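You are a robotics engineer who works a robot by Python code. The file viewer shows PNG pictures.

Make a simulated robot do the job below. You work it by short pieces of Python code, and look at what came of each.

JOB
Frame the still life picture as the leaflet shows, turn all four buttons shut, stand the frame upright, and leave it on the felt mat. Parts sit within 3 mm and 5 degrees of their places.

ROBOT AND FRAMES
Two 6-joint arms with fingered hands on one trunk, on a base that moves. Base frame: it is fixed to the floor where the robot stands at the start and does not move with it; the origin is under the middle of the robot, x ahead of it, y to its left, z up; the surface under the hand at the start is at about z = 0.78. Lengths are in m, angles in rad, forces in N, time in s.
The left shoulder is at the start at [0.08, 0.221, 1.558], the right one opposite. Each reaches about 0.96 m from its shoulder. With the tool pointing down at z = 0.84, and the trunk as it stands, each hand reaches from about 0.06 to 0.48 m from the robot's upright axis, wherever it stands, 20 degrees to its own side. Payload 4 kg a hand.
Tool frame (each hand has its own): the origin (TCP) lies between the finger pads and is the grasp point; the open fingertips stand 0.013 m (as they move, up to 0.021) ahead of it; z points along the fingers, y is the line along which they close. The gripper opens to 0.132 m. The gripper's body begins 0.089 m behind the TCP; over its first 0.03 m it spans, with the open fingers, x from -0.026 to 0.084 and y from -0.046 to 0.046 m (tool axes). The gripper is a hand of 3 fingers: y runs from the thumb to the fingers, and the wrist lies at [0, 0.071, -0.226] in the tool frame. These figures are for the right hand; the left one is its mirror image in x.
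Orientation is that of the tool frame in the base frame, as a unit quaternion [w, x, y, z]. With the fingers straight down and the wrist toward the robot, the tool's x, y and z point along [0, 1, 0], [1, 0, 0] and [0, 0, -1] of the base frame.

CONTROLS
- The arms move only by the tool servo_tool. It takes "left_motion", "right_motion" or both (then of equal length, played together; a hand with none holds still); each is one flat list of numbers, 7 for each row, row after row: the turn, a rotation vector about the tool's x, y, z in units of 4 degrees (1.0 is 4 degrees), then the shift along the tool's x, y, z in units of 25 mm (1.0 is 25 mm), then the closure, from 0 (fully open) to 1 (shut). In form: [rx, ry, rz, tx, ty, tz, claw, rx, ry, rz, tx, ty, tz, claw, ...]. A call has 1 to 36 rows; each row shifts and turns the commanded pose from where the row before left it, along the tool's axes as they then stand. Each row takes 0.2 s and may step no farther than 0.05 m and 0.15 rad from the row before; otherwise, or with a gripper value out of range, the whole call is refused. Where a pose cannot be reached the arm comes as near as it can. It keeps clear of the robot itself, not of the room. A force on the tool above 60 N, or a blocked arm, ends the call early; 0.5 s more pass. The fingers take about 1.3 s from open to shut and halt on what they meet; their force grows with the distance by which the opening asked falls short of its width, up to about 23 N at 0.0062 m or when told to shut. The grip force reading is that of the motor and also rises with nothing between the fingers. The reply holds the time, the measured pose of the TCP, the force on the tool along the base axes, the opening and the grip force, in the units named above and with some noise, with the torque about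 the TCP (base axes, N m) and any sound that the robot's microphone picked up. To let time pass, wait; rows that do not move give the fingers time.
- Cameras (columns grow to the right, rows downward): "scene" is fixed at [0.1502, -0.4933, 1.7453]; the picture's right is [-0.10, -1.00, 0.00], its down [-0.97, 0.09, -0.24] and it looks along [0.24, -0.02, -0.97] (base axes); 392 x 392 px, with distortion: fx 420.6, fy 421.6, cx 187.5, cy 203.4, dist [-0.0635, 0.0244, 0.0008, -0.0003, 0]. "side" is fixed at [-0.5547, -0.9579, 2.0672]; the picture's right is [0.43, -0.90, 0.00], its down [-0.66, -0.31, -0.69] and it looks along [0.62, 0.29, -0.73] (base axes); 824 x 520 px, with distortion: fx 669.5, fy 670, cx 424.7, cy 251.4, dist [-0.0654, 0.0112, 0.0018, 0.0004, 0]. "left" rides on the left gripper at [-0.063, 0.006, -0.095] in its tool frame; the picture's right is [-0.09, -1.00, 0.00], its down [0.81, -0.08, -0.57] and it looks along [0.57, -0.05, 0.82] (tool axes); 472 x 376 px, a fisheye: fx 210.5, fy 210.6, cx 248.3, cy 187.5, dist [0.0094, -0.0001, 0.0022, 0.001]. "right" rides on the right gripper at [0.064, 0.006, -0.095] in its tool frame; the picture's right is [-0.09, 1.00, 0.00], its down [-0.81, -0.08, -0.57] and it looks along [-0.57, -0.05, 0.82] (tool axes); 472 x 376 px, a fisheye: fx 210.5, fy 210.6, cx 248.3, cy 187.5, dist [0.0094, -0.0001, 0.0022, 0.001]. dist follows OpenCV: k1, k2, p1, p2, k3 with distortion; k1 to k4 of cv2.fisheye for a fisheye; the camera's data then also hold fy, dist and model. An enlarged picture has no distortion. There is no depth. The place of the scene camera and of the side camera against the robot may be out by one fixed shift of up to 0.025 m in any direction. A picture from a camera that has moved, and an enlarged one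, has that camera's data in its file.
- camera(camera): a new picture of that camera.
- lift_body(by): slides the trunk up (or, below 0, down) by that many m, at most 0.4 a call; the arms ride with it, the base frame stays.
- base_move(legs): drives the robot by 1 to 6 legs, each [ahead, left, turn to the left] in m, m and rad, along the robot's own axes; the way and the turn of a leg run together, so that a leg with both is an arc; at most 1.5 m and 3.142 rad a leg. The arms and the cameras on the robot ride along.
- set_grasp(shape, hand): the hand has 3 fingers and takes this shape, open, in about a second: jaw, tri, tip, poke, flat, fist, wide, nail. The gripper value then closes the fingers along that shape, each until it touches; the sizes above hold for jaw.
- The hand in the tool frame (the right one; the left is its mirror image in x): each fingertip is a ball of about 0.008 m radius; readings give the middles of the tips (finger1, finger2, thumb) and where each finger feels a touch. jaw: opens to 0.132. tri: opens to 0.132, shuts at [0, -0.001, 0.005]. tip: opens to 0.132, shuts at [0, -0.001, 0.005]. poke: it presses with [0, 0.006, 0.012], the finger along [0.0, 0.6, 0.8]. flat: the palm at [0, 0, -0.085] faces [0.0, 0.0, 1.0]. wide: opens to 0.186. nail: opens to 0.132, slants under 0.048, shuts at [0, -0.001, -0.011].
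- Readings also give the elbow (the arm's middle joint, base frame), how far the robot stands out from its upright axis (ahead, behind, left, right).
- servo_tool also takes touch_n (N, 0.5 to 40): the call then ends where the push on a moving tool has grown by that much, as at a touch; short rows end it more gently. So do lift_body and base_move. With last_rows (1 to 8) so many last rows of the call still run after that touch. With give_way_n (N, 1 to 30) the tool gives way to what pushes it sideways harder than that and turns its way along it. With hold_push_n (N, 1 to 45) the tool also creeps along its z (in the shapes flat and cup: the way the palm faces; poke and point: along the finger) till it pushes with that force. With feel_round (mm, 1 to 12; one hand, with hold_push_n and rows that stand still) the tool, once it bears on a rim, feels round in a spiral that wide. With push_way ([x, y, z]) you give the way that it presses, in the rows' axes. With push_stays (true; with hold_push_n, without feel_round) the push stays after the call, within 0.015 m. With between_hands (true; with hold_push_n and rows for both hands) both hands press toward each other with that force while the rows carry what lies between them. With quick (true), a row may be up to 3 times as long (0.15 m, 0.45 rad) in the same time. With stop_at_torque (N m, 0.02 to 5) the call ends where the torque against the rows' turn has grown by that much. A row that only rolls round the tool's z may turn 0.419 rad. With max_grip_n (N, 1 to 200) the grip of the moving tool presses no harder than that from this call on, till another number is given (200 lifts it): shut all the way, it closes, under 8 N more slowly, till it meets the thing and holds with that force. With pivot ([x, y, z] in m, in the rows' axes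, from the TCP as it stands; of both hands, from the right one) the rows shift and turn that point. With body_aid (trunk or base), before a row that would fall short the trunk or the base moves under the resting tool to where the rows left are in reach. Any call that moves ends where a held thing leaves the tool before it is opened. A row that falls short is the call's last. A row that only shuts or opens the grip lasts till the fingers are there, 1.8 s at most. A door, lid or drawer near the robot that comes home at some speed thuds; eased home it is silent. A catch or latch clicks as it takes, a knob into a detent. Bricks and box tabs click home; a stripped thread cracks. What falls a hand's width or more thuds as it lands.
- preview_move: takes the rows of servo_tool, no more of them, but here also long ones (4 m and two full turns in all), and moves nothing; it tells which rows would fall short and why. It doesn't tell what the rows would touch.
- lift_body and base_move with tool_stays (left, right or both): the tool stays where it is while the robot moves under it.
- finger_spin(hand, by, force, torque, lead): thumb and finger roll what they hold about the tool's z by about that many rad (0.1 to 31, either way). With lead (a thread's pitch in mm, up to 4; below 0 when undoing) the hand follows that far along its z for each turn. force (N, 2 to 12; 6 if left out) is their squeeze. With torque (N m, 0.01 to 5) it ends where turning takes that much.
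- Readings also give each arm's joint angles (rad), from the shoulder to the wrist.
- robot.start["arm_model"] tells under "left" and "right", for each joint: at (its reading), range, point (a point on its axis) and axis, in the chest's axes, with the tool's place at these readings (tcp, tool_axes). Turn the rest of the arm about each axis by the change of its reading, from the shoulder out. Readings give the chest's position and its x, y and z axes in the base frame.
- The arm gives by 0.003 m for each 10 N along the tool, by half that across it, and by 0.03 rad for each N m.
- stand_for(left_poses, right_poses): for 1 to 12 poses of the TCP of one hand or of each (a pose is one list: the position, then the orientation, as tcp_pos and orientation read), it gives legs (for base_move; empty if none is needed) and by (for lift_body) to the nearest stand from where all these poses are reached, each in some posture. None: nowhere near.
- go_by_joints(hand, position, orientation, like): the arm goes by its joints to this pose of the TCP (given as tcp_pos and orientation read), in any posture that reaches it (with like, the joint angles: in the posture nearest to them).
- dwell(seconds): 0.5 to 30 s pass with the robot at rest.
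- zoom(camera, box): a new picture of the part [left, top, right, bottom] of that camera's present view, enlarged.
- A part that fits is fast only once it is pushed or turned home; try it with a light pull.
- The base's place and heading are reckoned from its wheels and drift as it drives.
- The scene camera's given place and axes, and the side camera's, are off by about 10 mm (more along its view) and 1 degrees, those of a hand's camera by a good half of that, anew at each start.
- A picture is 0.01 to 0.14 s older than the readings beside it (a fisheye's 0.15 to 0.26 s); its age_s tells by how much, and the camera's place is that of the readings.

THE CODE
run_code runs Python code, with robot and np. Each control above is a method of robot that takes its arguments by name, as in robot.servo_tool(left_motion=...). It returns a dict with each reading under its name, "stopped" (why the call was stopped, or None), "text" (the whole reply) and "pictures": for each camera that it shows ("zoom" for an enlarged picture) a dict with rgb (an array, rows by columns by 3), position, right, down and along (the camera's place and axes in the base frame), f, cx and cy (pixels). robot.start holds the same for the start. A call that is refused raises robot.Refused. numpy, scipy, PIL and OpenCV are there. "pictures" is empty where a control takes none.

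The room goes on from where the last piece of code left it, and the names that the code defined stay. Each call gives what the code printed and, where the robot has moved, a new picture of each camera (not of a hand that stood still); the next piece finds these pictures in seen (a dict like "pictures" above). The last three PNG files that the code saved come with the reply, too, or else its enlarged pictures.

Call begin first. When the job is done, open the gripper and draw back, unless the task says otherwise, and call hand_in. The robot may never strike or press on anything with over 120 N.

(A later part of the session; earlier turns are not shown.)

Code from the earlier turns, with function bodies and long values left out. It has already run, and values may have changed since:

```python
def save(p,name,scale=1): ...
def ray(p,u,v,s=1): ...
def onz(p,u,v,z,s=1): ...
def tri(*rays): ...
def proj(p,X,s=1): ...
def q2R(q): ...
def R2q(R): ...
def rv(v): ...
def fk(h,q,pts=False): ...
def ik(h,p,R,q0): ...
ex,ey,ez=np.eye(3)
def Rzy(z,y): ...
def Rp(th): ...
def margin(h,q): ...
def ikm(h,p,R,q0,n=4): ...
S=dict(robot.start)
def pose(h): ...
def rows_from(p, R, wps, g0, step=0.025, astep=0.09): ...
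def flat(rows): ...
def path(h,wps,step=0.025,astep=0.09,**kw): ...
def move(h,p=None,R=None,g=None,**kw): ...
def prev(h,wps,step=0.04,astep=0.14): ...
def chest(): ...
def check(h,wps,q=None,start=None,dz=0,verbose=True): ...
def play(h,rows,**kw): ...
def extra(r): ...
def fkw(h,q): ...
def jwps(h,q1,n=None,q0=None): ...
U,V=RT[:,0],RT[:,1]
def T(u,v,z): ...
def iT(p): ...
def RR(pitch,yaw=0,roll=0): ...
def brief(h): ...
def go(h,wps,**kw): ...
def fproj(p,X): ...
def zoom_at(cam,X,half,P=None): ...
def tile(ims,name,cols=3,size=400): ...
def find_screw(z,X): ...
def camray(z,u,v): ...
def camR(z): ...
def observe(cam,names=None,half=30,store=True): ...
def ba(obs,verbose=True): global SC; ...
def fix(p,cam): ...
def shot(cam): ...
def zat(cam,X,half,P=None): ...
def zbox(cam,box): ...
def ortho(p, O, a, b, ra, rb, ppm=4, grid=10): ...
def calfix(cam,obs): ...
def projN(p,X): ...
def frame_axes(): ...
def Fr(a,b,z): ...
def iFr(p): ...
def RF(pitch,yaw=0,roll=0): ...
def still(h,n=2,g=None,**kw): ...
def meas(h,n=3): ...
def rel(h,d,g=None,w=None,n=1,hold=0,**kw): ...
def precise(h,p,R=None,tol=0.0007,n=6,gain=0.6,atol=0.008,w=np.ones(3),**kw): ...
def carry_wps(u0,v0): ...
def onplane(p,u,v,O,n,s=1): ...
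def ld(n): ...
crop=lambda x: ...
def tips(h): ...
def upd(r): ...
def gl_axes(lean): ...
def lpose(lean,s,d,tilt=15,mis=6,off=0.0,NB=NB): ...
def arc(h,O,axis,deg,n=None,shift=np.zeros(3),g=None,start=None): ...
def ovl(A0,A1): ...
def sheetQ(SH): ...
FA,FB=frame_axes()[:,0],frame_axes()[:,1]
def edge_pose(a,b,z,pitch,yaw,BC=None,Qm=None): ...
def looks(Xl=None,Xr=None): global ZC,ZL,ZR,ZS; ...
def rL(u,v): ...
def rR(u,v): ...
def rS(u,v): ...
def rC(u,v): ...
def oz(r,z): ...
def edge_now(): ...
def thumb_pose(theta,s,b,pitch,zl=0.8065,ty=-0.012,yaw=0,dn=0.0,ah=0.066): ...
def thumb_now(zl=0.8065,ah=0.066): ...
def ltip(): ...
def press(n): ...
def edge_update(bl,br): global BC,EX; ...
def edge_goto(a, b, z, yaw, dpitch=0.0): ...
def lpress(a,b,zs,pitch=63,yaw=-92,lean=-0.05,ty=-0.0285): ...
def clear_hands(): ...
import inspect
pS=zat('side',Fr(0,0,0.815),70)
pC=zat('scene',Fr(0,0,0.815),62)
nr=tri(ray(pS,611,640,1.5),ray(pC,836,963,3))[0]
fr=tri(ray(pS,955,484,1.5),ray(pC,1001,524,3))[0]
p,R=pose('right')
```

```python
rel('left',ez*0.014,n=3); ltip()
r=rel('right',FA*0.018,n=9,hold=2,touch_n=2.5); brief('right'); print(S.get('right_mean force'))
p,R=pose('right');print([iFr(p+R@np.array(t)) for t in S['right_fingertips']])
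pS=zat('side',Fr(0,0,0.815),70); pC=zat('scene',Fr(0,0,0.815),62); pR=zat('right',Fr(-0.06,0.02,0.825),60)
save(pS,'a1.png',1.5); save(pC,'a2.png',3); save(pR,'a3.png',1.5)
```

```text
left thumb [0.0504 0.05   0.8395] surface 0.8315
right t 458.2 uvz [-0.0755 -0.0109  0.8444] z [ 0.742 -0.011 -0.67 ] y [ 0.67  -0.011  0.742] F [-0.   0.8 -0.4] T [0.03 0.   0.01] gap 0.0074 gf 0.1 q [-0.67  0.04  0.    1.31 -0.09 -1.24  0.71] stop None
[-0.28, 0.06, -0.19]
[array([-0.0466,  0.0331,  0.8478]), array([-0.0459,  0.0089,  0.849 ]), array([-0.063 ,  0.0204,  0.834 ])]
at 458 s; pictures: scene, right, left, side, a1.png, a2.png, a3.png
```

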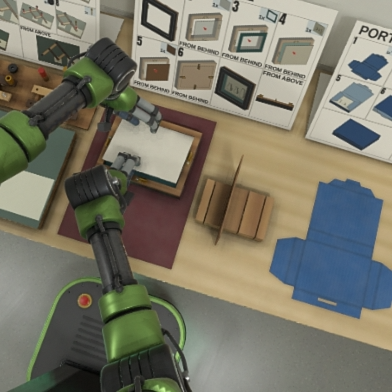

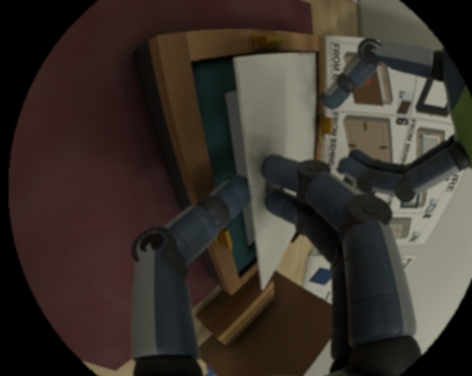

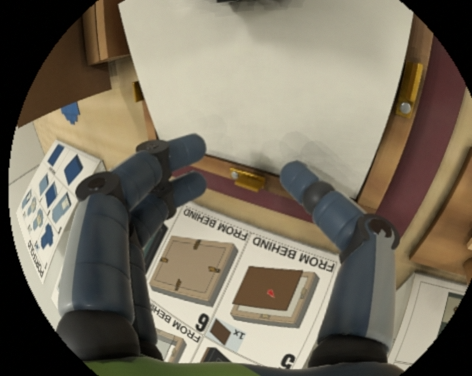

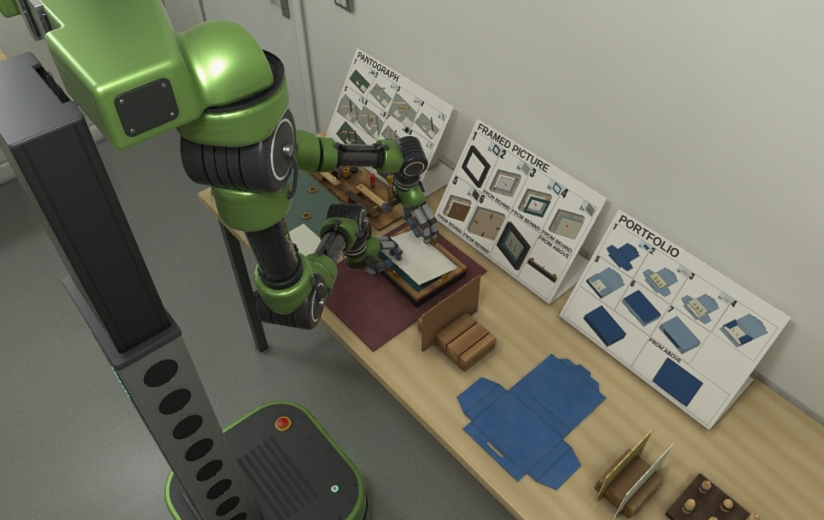

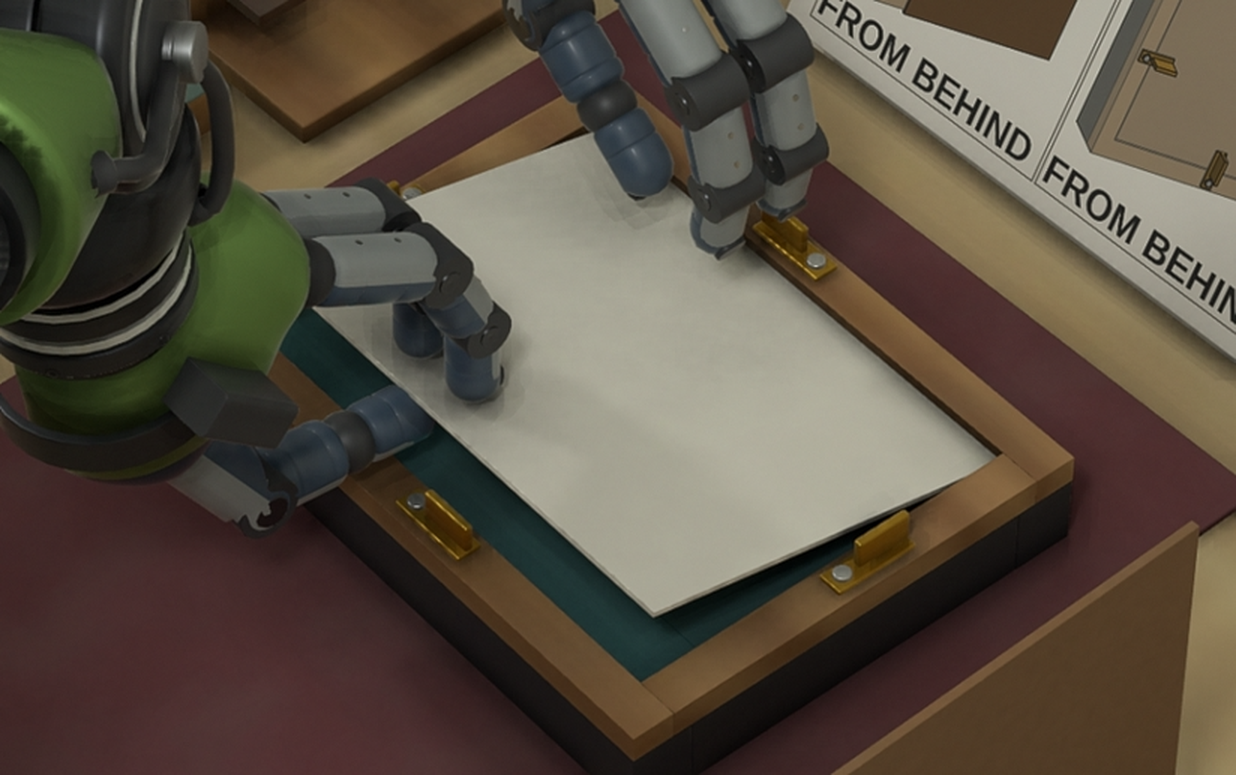

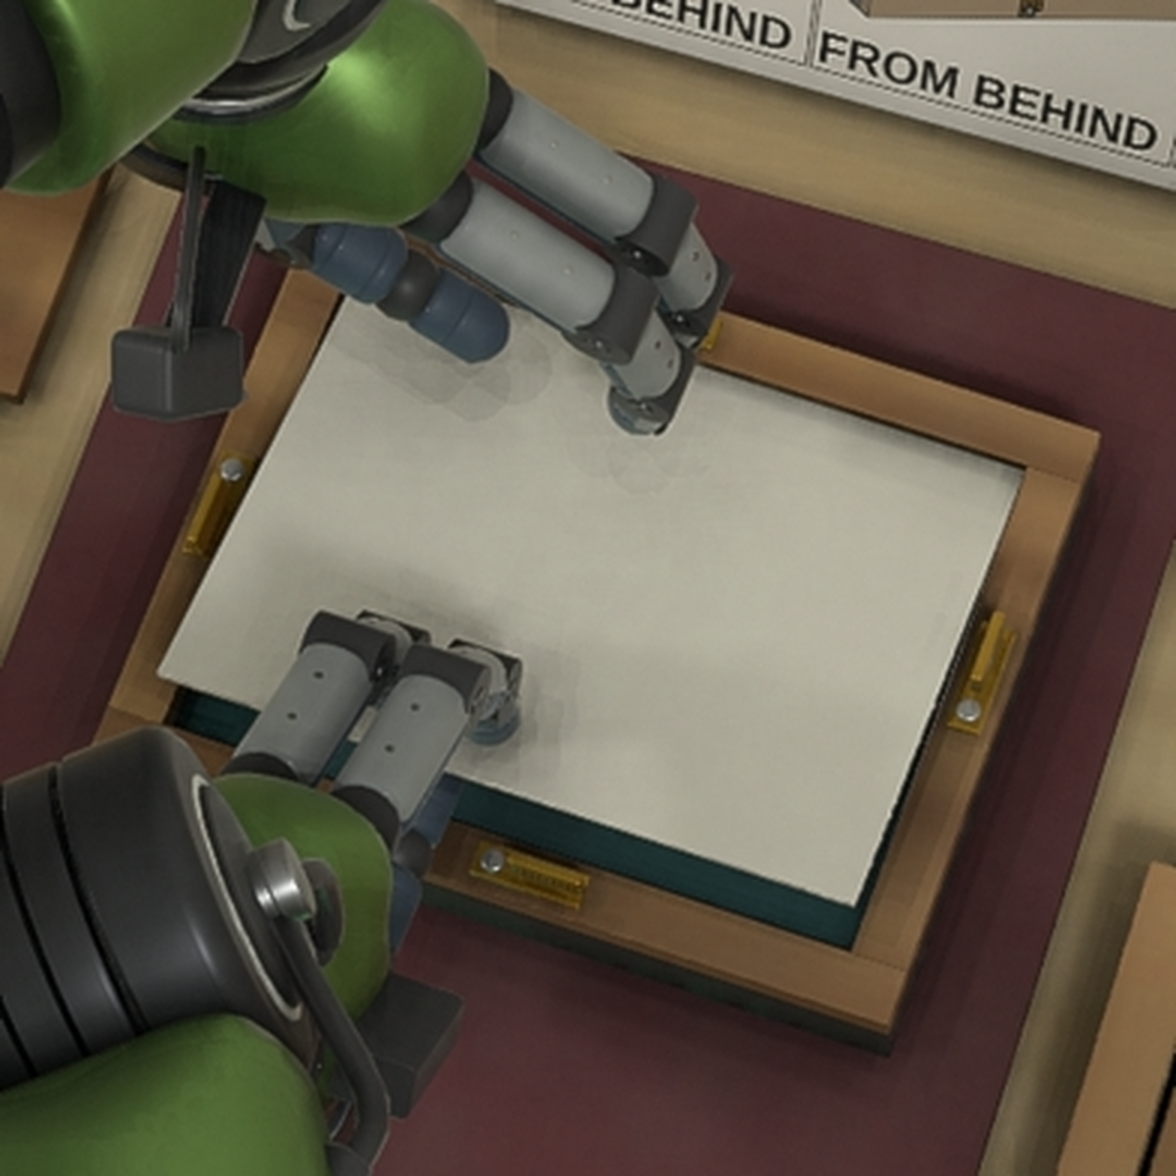

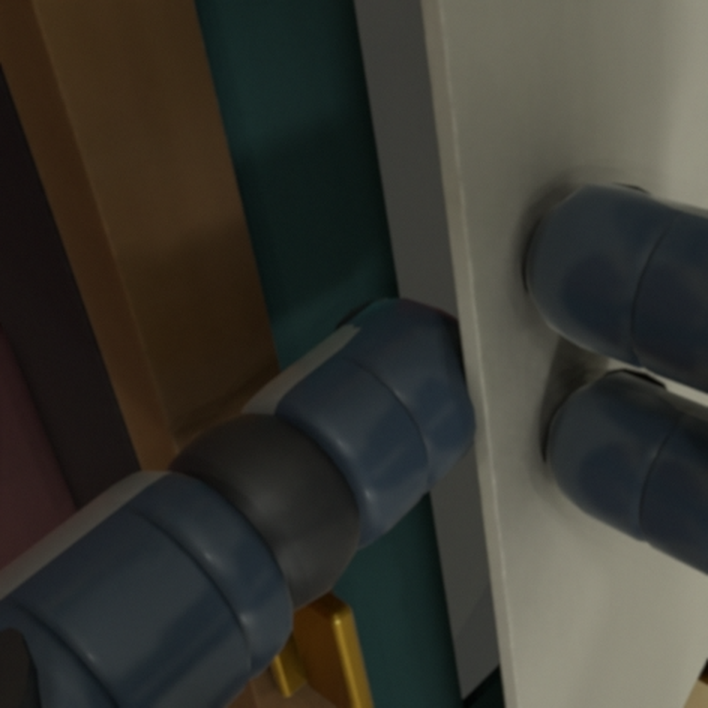

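```python
rel('left',-FA*0.004,n=1)
rel('left',-ez*0.02,n=10,touch_n=1.5); ltip()
press(4)
still('right',3,g=0.90); thumb_now()
pC=zat('scene',Fr(0,0,0.815),62); pR=zat('right',Fr(-0.06,0.02,0.825),60)
save(pC,'a2.png',2); save(pR,'a3.png',1.5)
```

```text
NOTE ["stopped in row 7 (left hand): the force on the tool changed by as much as was asked; the commanded pose now lies on the row's line, as far along as the tool got"]
STOPPED stopped in row 7 (left hand): the force on the tool changed by as much as was asked; the commanded pose now lies on the row's line, as far along as the tool got
left thumb [0.0469 0.0486 0.8302] surface 0.8222
press [0.25, 0.51, 3.11]
left thumb [0.0452 0.0488 0.8304] surface 0.8224
thumb [-0.0653  0.0211  0.8261] theta 11.9 s 0.1326
at 464 s; pictures: scene, right, left, side, a2.png, a3.png
```

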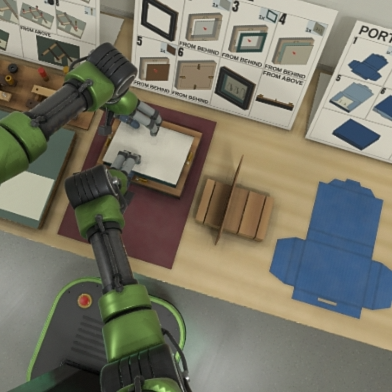

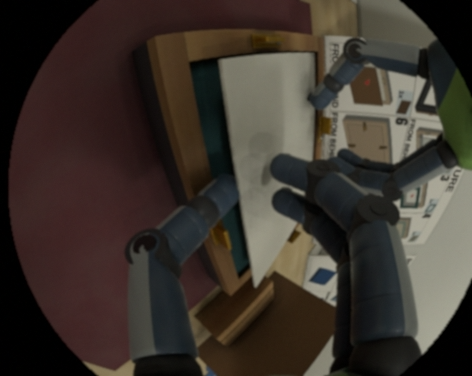

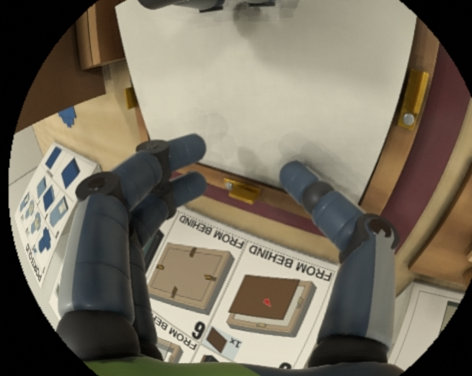

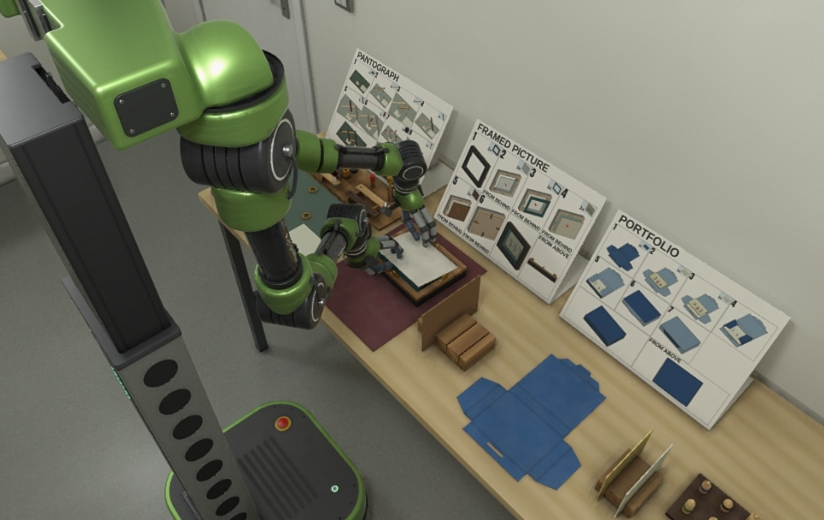

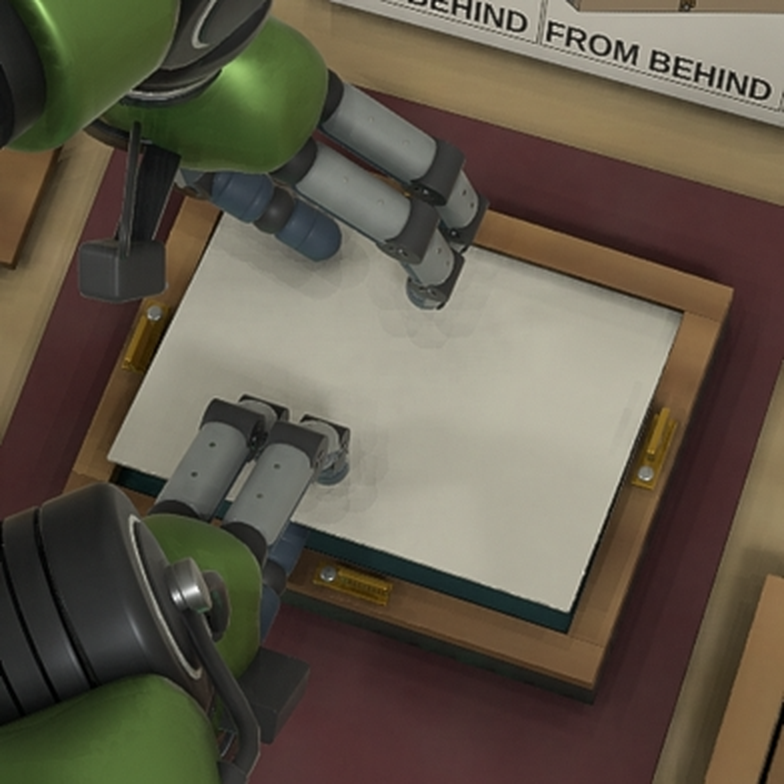

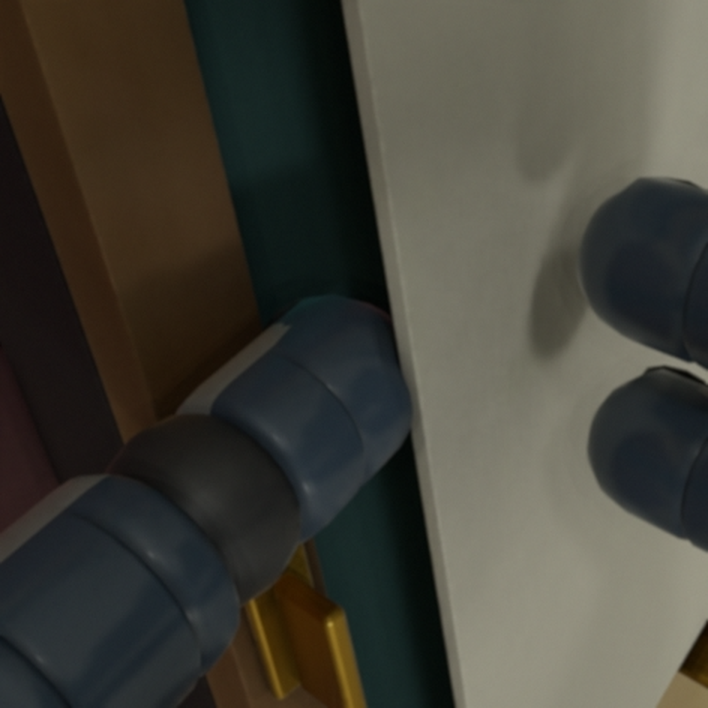

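```python
print(S.get('right_mean force'),S['right_touch'])
rel('right',-FA*0.017+ez*0.0025,n=14,hold=2); thumb_now(); ltip()
pS=zat('side',Fr(0,0,0.815),70); pC=zat('scene',Fr(0,0,0.815),62); pR=zat('right',Fr(-0.06,0.02,0.825),60)
save(pS,'a1.png',1.5);save(pC,'a2.png',2); save(pR,'a3.png',1.5)
```

```text
[0.16, 0.12, -0.82] [None, None, [-0.0007, -0.0113, 0.0007]]
thumb [-0.0826  0.0199  0.8294] theta 11.7 s 0.1502
left thumb [0.0468 0.0484 0.8234] surface 0.8154
at 468 s; pictures: scene, right, left, side, a1.png, a2.png, a3.png
```

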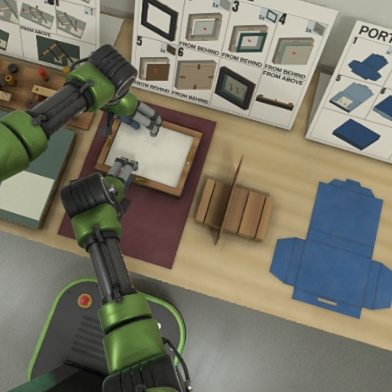

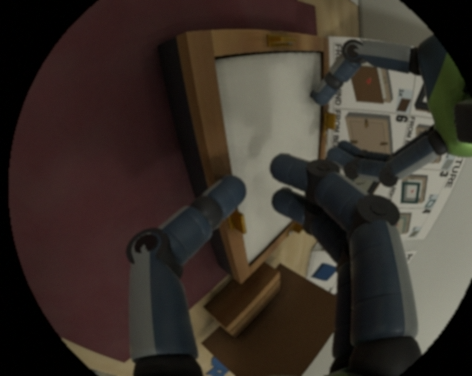

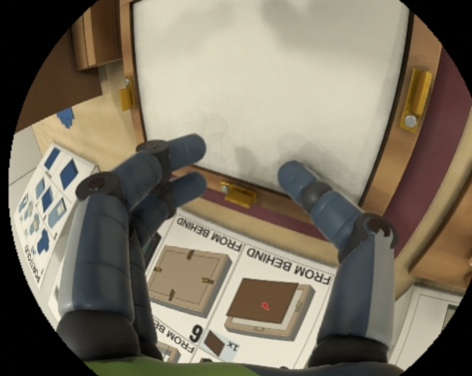

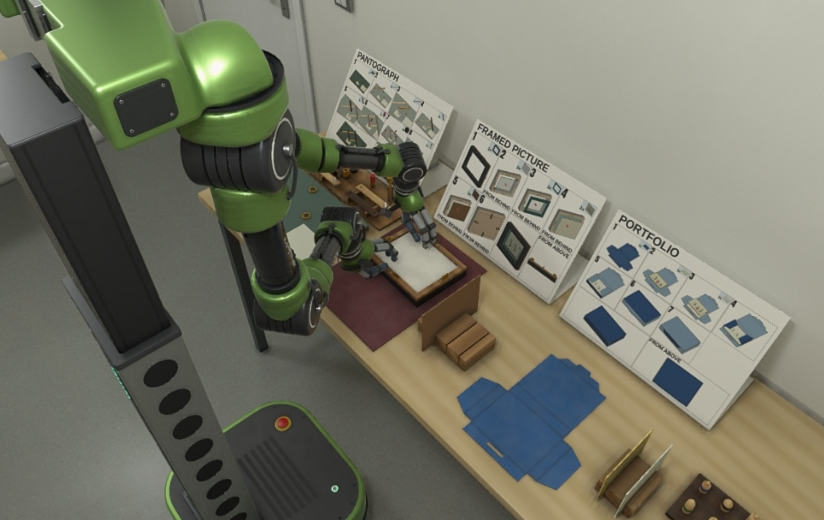

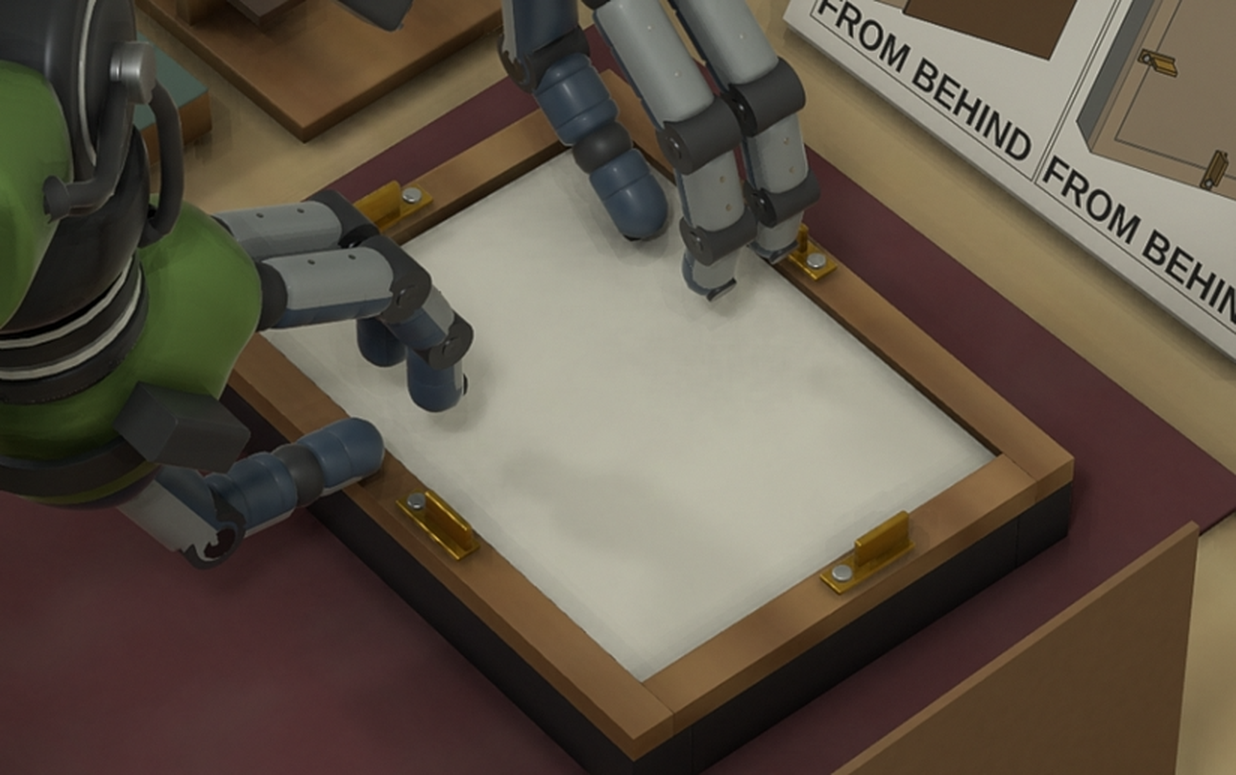

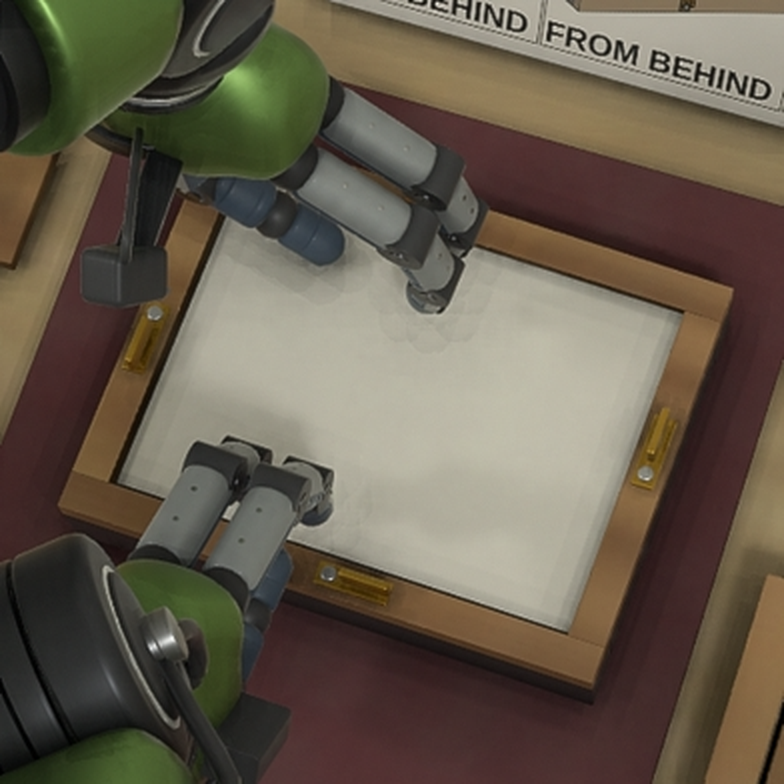

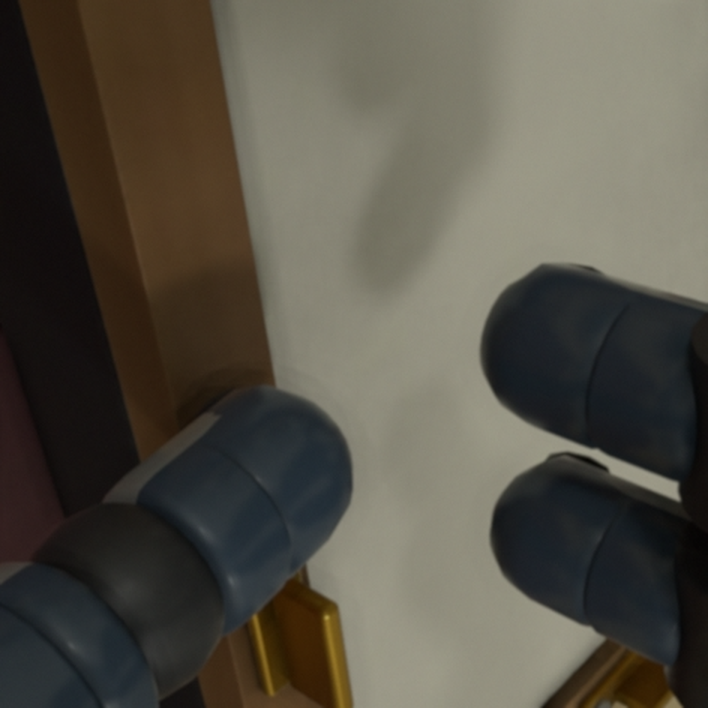

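```python
clear_hands()
r=upd(robot.lift_body(by=0.045)); print(S['trunk travel left (down, up)'] if 'trunk travel left (down, up)' in S else '')
go('right',[(T(-0.09,-0.03,0.94),RR(60,15),0.88),(T(-0.09,-0.09,0.97),rv(V*-0.12)@RR(74,60),None),(T(-0.092,-0.16,0.98),rv(V*-0.05)@RR(86,88),None),(T(-0.091,-0.246,0.975),RR(90,91.1),None)])
precise('right',T(-0.091,-0.246,0.946),RR(90,91.1))
pR=zbox('right',[170,10,340,300]); save(pR,'a1.png',2)
pS=zat('side',T(-0.09,-0.246,0.87),70); save(pS,'a2.png',1.2)
pC=zat('scene',T(0.16,-0.08,0.9),70); save(pC,'a3.png',3)
```

```text
left t 471.7 uvz [0.0288 0.1281 0.9264] z [ 0.012 -0.575 -0.818] y [ 0.015 -0.818  0.575] F [ 0.5 -0.6 -0.2] T [-0.01 -0.03  0.03] gap 0.0725 gf 0.0 q [ 0.    0.39  0.    1.14 -0.09 -1.54 -1.55] stop None
[-0.831, 0.009]
right t 479.7 uvz [-0.0898 -0.2451  0.9761] z [ 0.002  0.002 -1.   ] y [-0.018  1.     0.002] F [ 0.9  0.3 -0.4] T [0.01 0.01 0.03] gap 0.0173 gf 0.0 q [-0.17  0.06  0.    1.6  -0.7  -1.74 -1.52] stop None
right t 483.7 uvz [-0.0908 -0.2456  0.9461] z [ 0.    -0.002 -1.   ] y [-0.02   1.    -0.002] F [-0.2 -0.3  1.4] T [-0.02  0.   -0.02] gap 0.0173 gf 0.1 q [-0.17  0.07  0.    1.51 -0.7  -1.67 -1.46] stop None
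at 484 s; pictures: scene, right, left, side, a1.png, a2.png, a3.png
```

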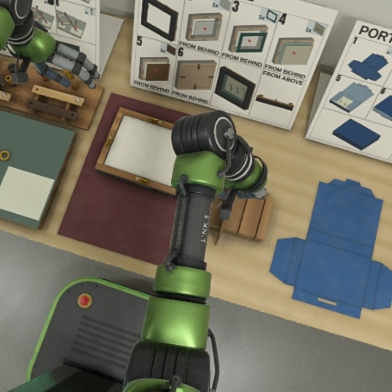

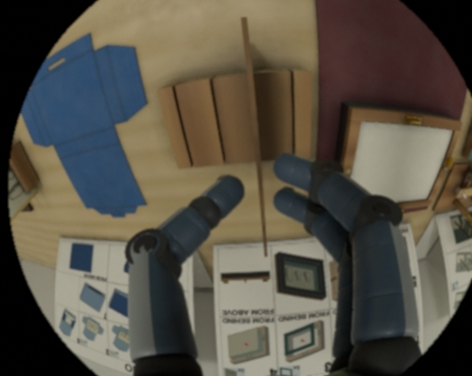

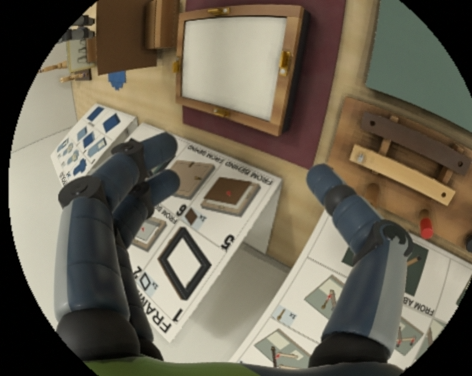

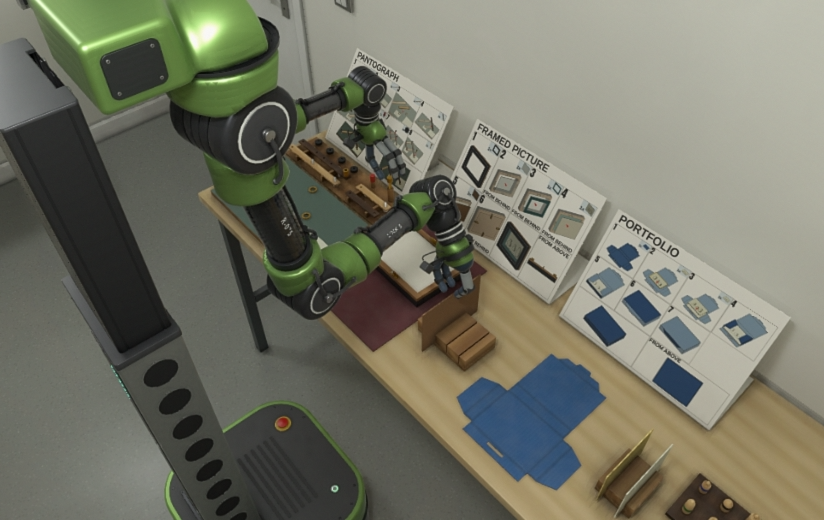

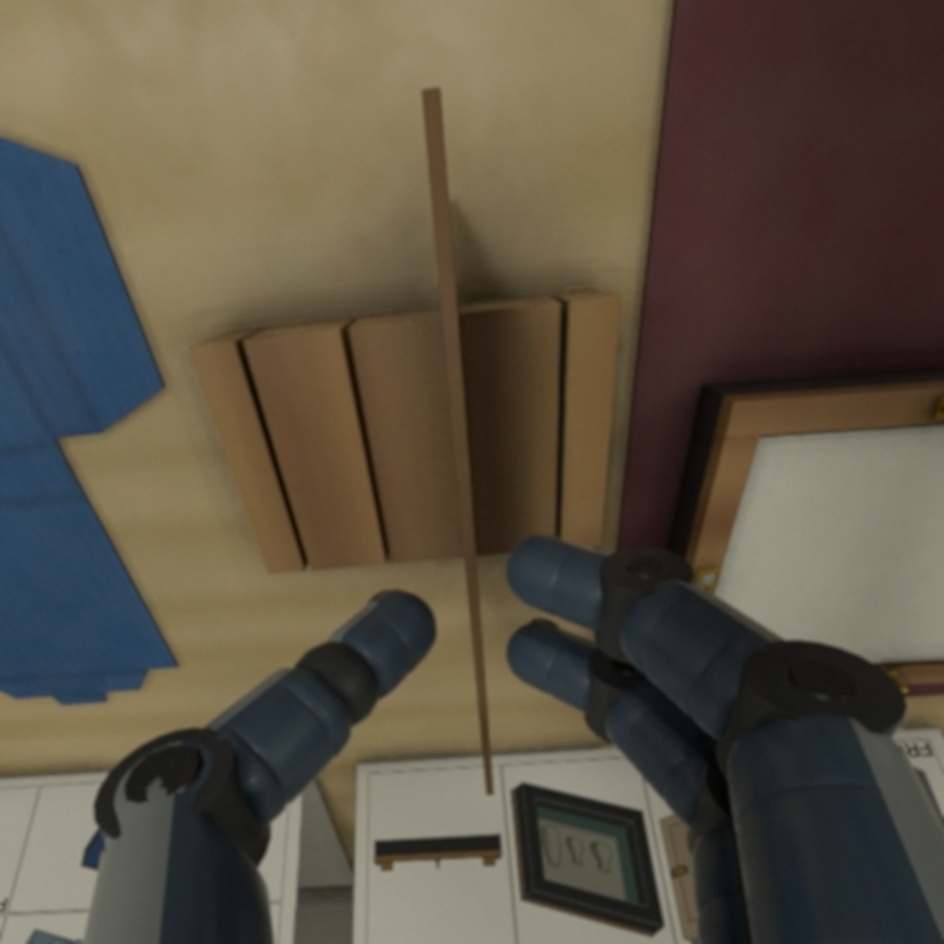

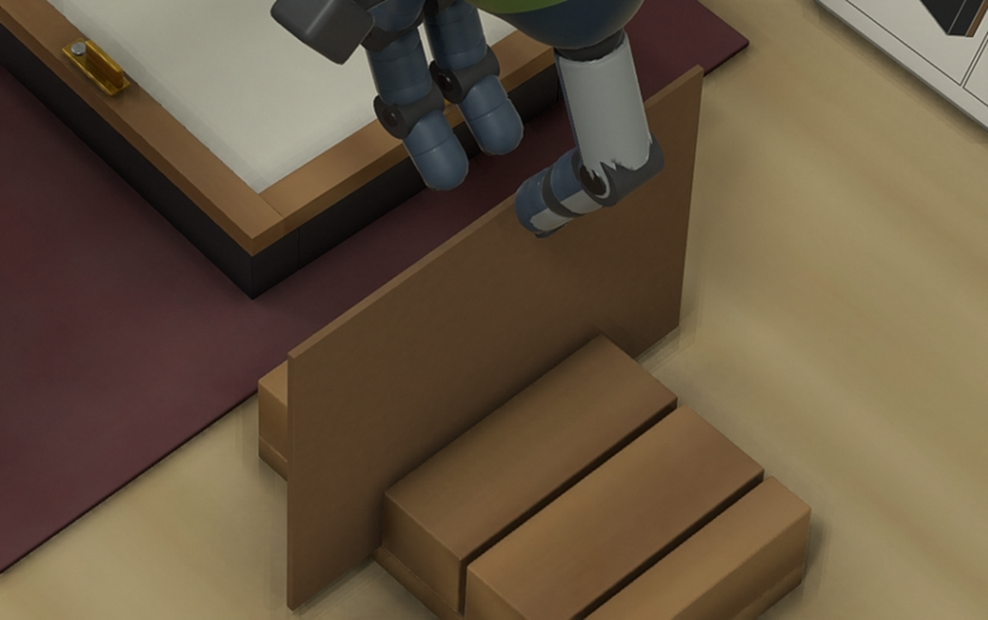

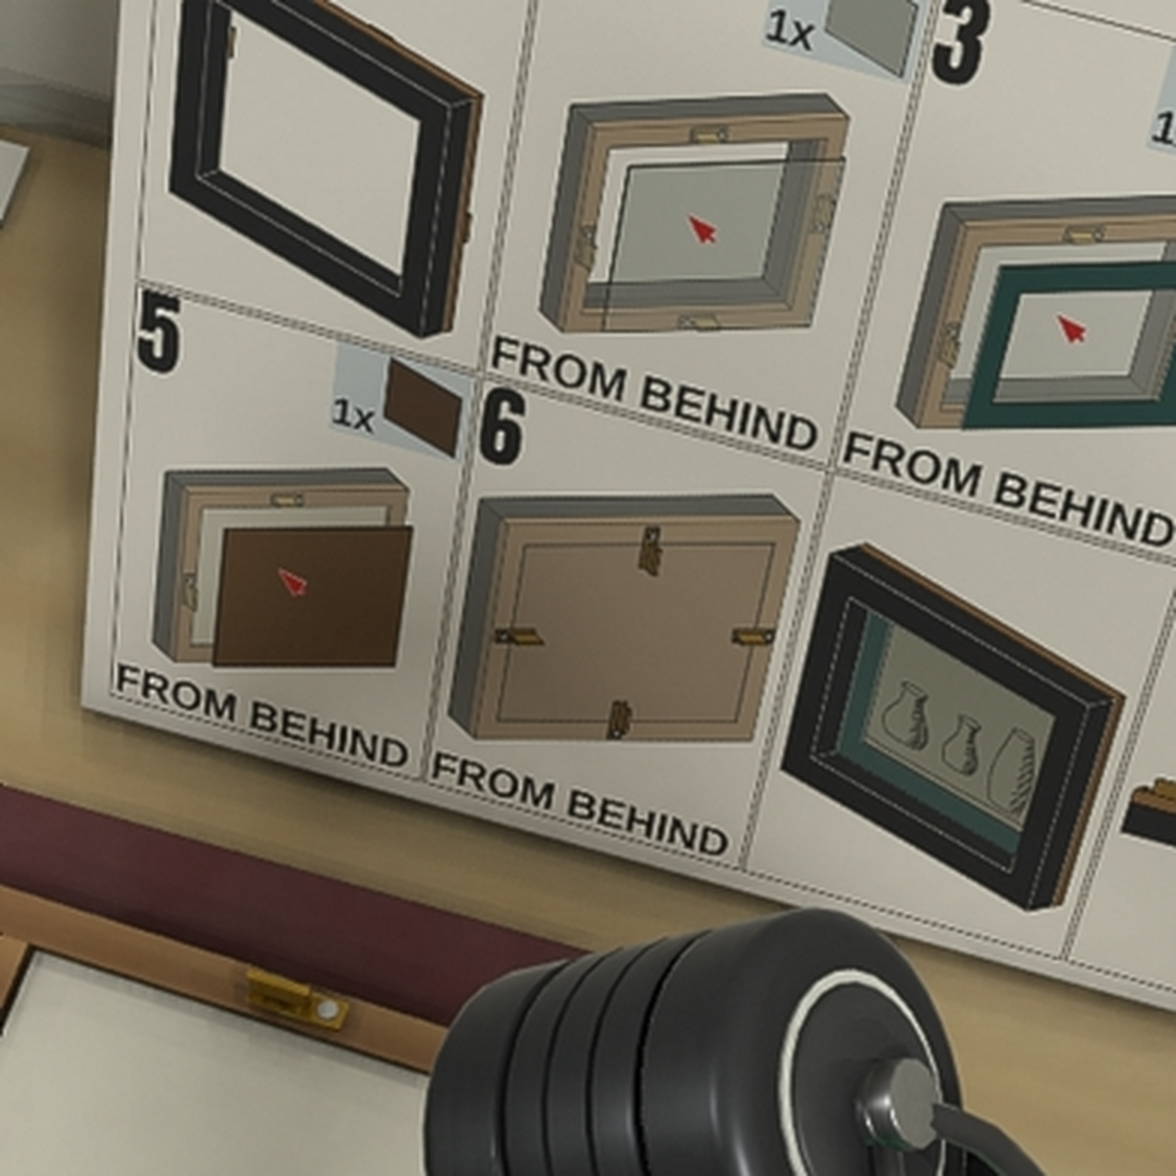

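```python
c1=onz(pR,431,90,0.9237,2); c2=onz(pR,490,794,0.9237,2); print(iT(c1),iT(c2),np.linalg.norm(c1-c2))
m=(c1+c2)/2; d=iT(c2)-iT(c1); yw=90+np.degrees(np.arctan2(d[1],d[0])); print(iT(m),yw)
print(iT(tri(ray(pR,431,90,2),ray(pS,292,355,1.2))[0]),iT(tri(ray(pR,490,794,2),ray(pS,700,67,1.2))[0]))
```

```text
[-0.181  -0.2482  0.9237] [-0.0005 -0.244   0.9237] 0.18050537384737395
[-0.0907 -0.2461  0.9237] 91.32770304937198
[-0.1811 -0.248   0.9235] [-0.0027 -0.2441  0.9251]
at 484 s; pictures: none, as the robot has not moved
```

```python
Rg=RR(90,91.3)
r=move('right',T(-0.091,-0.2455,0.884),Rg,step=0.008,touch_n=2); brief('right')
precise('right',T(-0.091,-0.2455,0.883),Rg,n=3)
still('right',1,g=1.0,max_grip_n=8); still('right',2); brief('right'); tips('right')
r=rel('right',ez*0.06,n=10,touch_n=5); brief('right'); tips('right')
pR=zbox('right',[140,10,380,330]); save(pR,'a1.png',2)
pS=zat('side',T(-0.09,-0.246,0.90),80); save(pS,'a2.png',1.2)
```

```text
right t 486.8 uvz [-0.0905 -0.2449  0.8832] z [-0.003  0.005 -1.   ] y [-0.02   1.     0.005] F [-0.5  0.4 -0.4] T [ 0.02 -0.    0.01] gap 0.0173 gf 0.1 q [-0.17  0.1   0.    1.28 -0.68 -1.52 -1.34] stop None
right t 487.3 uvz [-0.0905 -0.2452  0.8831] z [-0.003  0.005 -1.   ] y [-0.02   1.     0.005] F [-0.3  0.6  0.4] T [-0.    0.01  0.  ] gap 0.0173 gf 0.0 q [-0.17  0.1   0.    1.28 -0.68 -1.52 -1.34] stop None
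right t 489.1 uvz [-0.0906 -0.2451  0.883 ] z [-0.003  0.005 -1.   ] y [-0.02   1.     0.005] F [-0.1 -0.8  0. ] T [-0.01  0.01 -0.02] gap 0.0014 gf 8.2 q [-0.17  0.1   0.    1.28 -0.68 -1.52 -1.34] stop None
   gap 0.0014 gf 8.2 tips [[0.0114, 0.0065, 0.005], [-0.0124, 0.007, 0.0052], [0.001, -0.0092, 0.0032]] touch [[0.0126, 0.0009, 0.0045], [-0.0121, 0.001, 0.0059], [0.0002, -0.0016, 0.0025]] t 489.1
right t 492.1 uvz [-0.0909 -0.2457  0.9418] z [-0.003  0.005 -1.   ] y [-0.02   1.     0.005] F [ 0.2 -0.2 -0.6] T [-0.01  0.01  0.01] gap 0.0014 gf 7.8 q [-0.17  0.07  0.    1.5  -0.69 -1.67 -1.46] stop None
   gap 0.0014 gf 7.8 tips [[0.0114, 0.0065, 0.005], [-0.0124, 0.007, 0.0052], [0.001, -0.0092, 0.0032]] touch [[0.0125, 0.0017, 0.0047], [-0.0113, 0.0002, 0.0045], [0.0001, -0.0023, 0.0036]] t 492.1
at 492 s; pictures: scene, right, side, a1.png, a2.png
```

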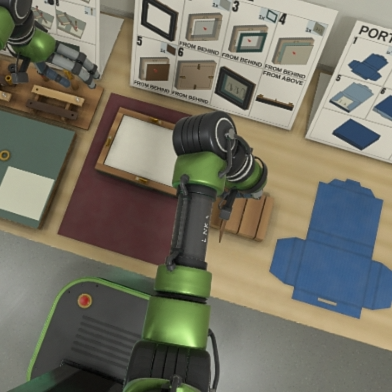

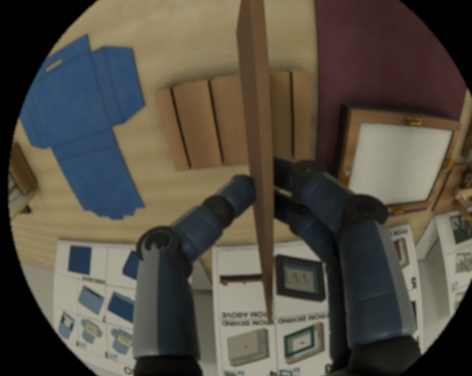

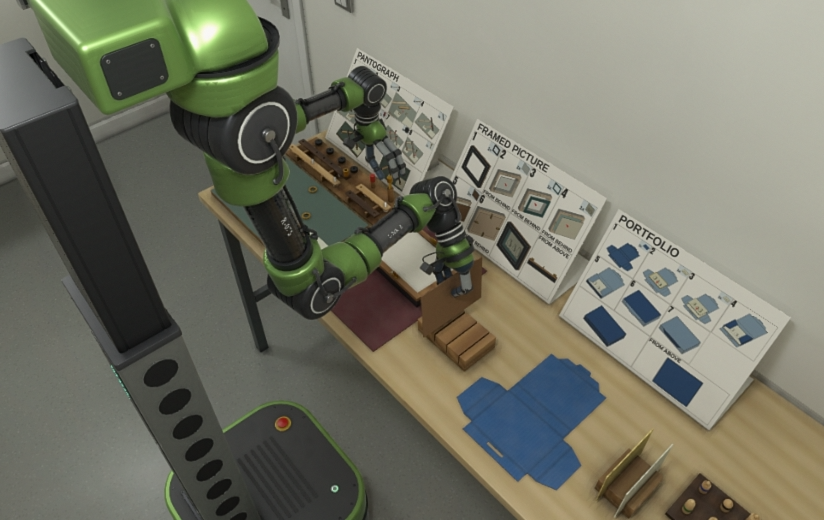

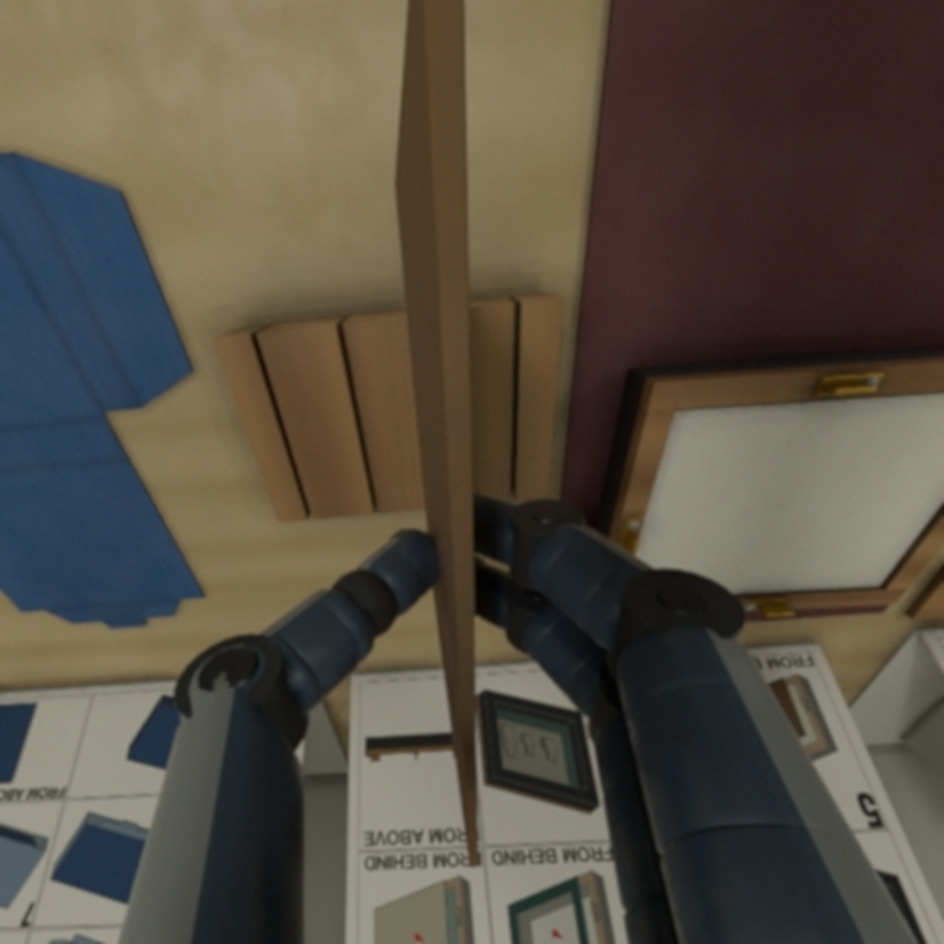

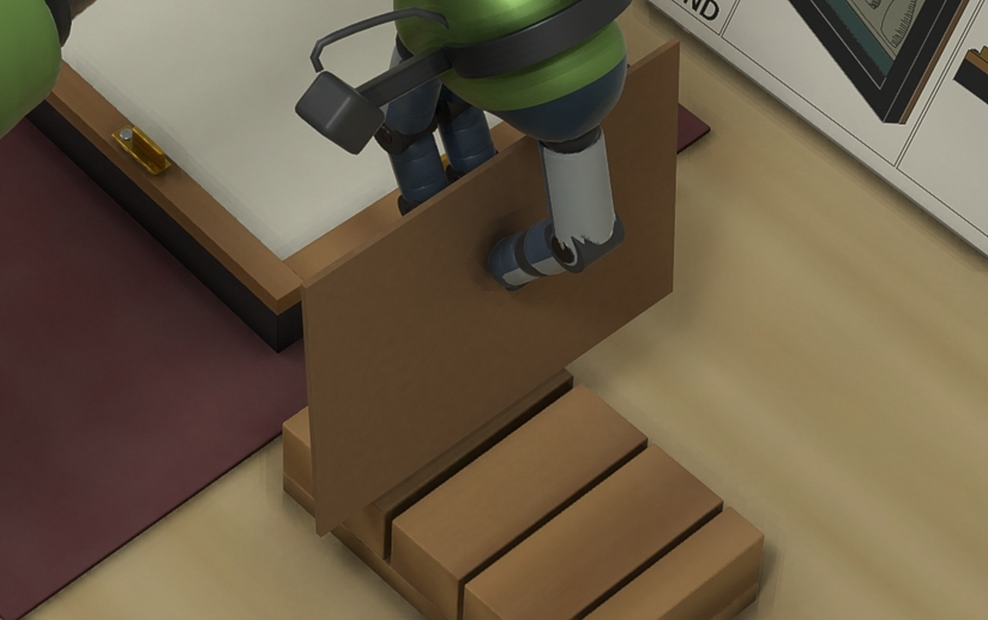

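```python
Q=np.eye(3); BC=np.array([0,-0.014,0.091])
wps=[(T(-0.085,-0.17,0.948),RR(86,89),None),(T(-0.07,-0.10,0.95),rv(V*-0.1)@RR(80,75),None),(T(-0.05,-0.06,0.944),rv(V*-0.12)@RR(72,50),None),(Fr(-0.025,0,0.942),RF(65,22),None),edge_pose(0.04,0,0.845,56,9)+(None,)]
for p_,R_,_ in wps: print(iFr(p_+R_@(BC+[0.089,0,0])).round(3),iFr(p_+R_@(BC-[0.089,0,0])).round(3))
go('right',wps[:3],step=0.012,astep=0.05); tips('right')
pR=zbox('right',[100,10,400,360]); save(pR,'a1.png',1.5)
```

```text
[-0.153 -0.146  0.856] [ 0.025 -0.146  0.856]
[-0.126 -0.044  0.85 ] [ 0.045 -0.088  0.867]
[-0.079  0.04   0.847] [ 0.058 -0.073  0.863]
[-0.034  0.092  0.854] [ 0.032 -0.073  0.854]
[0.026 0.088 0.845] [ 0.054 -0.088  0.845]
right t 497.2 uvz [-0.0501 -0.0593  0.9452] z [ 0.314  0.235 -0.92 ] y [0.563 0.734 0.38 ] F [ 0.8 -0.3  0.1] T [ 0.04 -0.01  0.03] gap 0.0014 gf 7.9 q [-0.42  0.19  0.    1.39 -0.22 -1.8  -0.47] stop None
   gap 0.0014 gf 7.9 tips [[0.0114, 0.0065, 0.005], [-0.0124, 0.007, 0.0052], [0.001, -0.0092, 0.0032]] touch [[0.0123, 0.0009, 0.004], [-0.0108, 0.0005, 0.0038], [0.0002, -0.0017, 0.0042]] t 497.2
at 497 s; pictures: scene, right, side, a1.png
```

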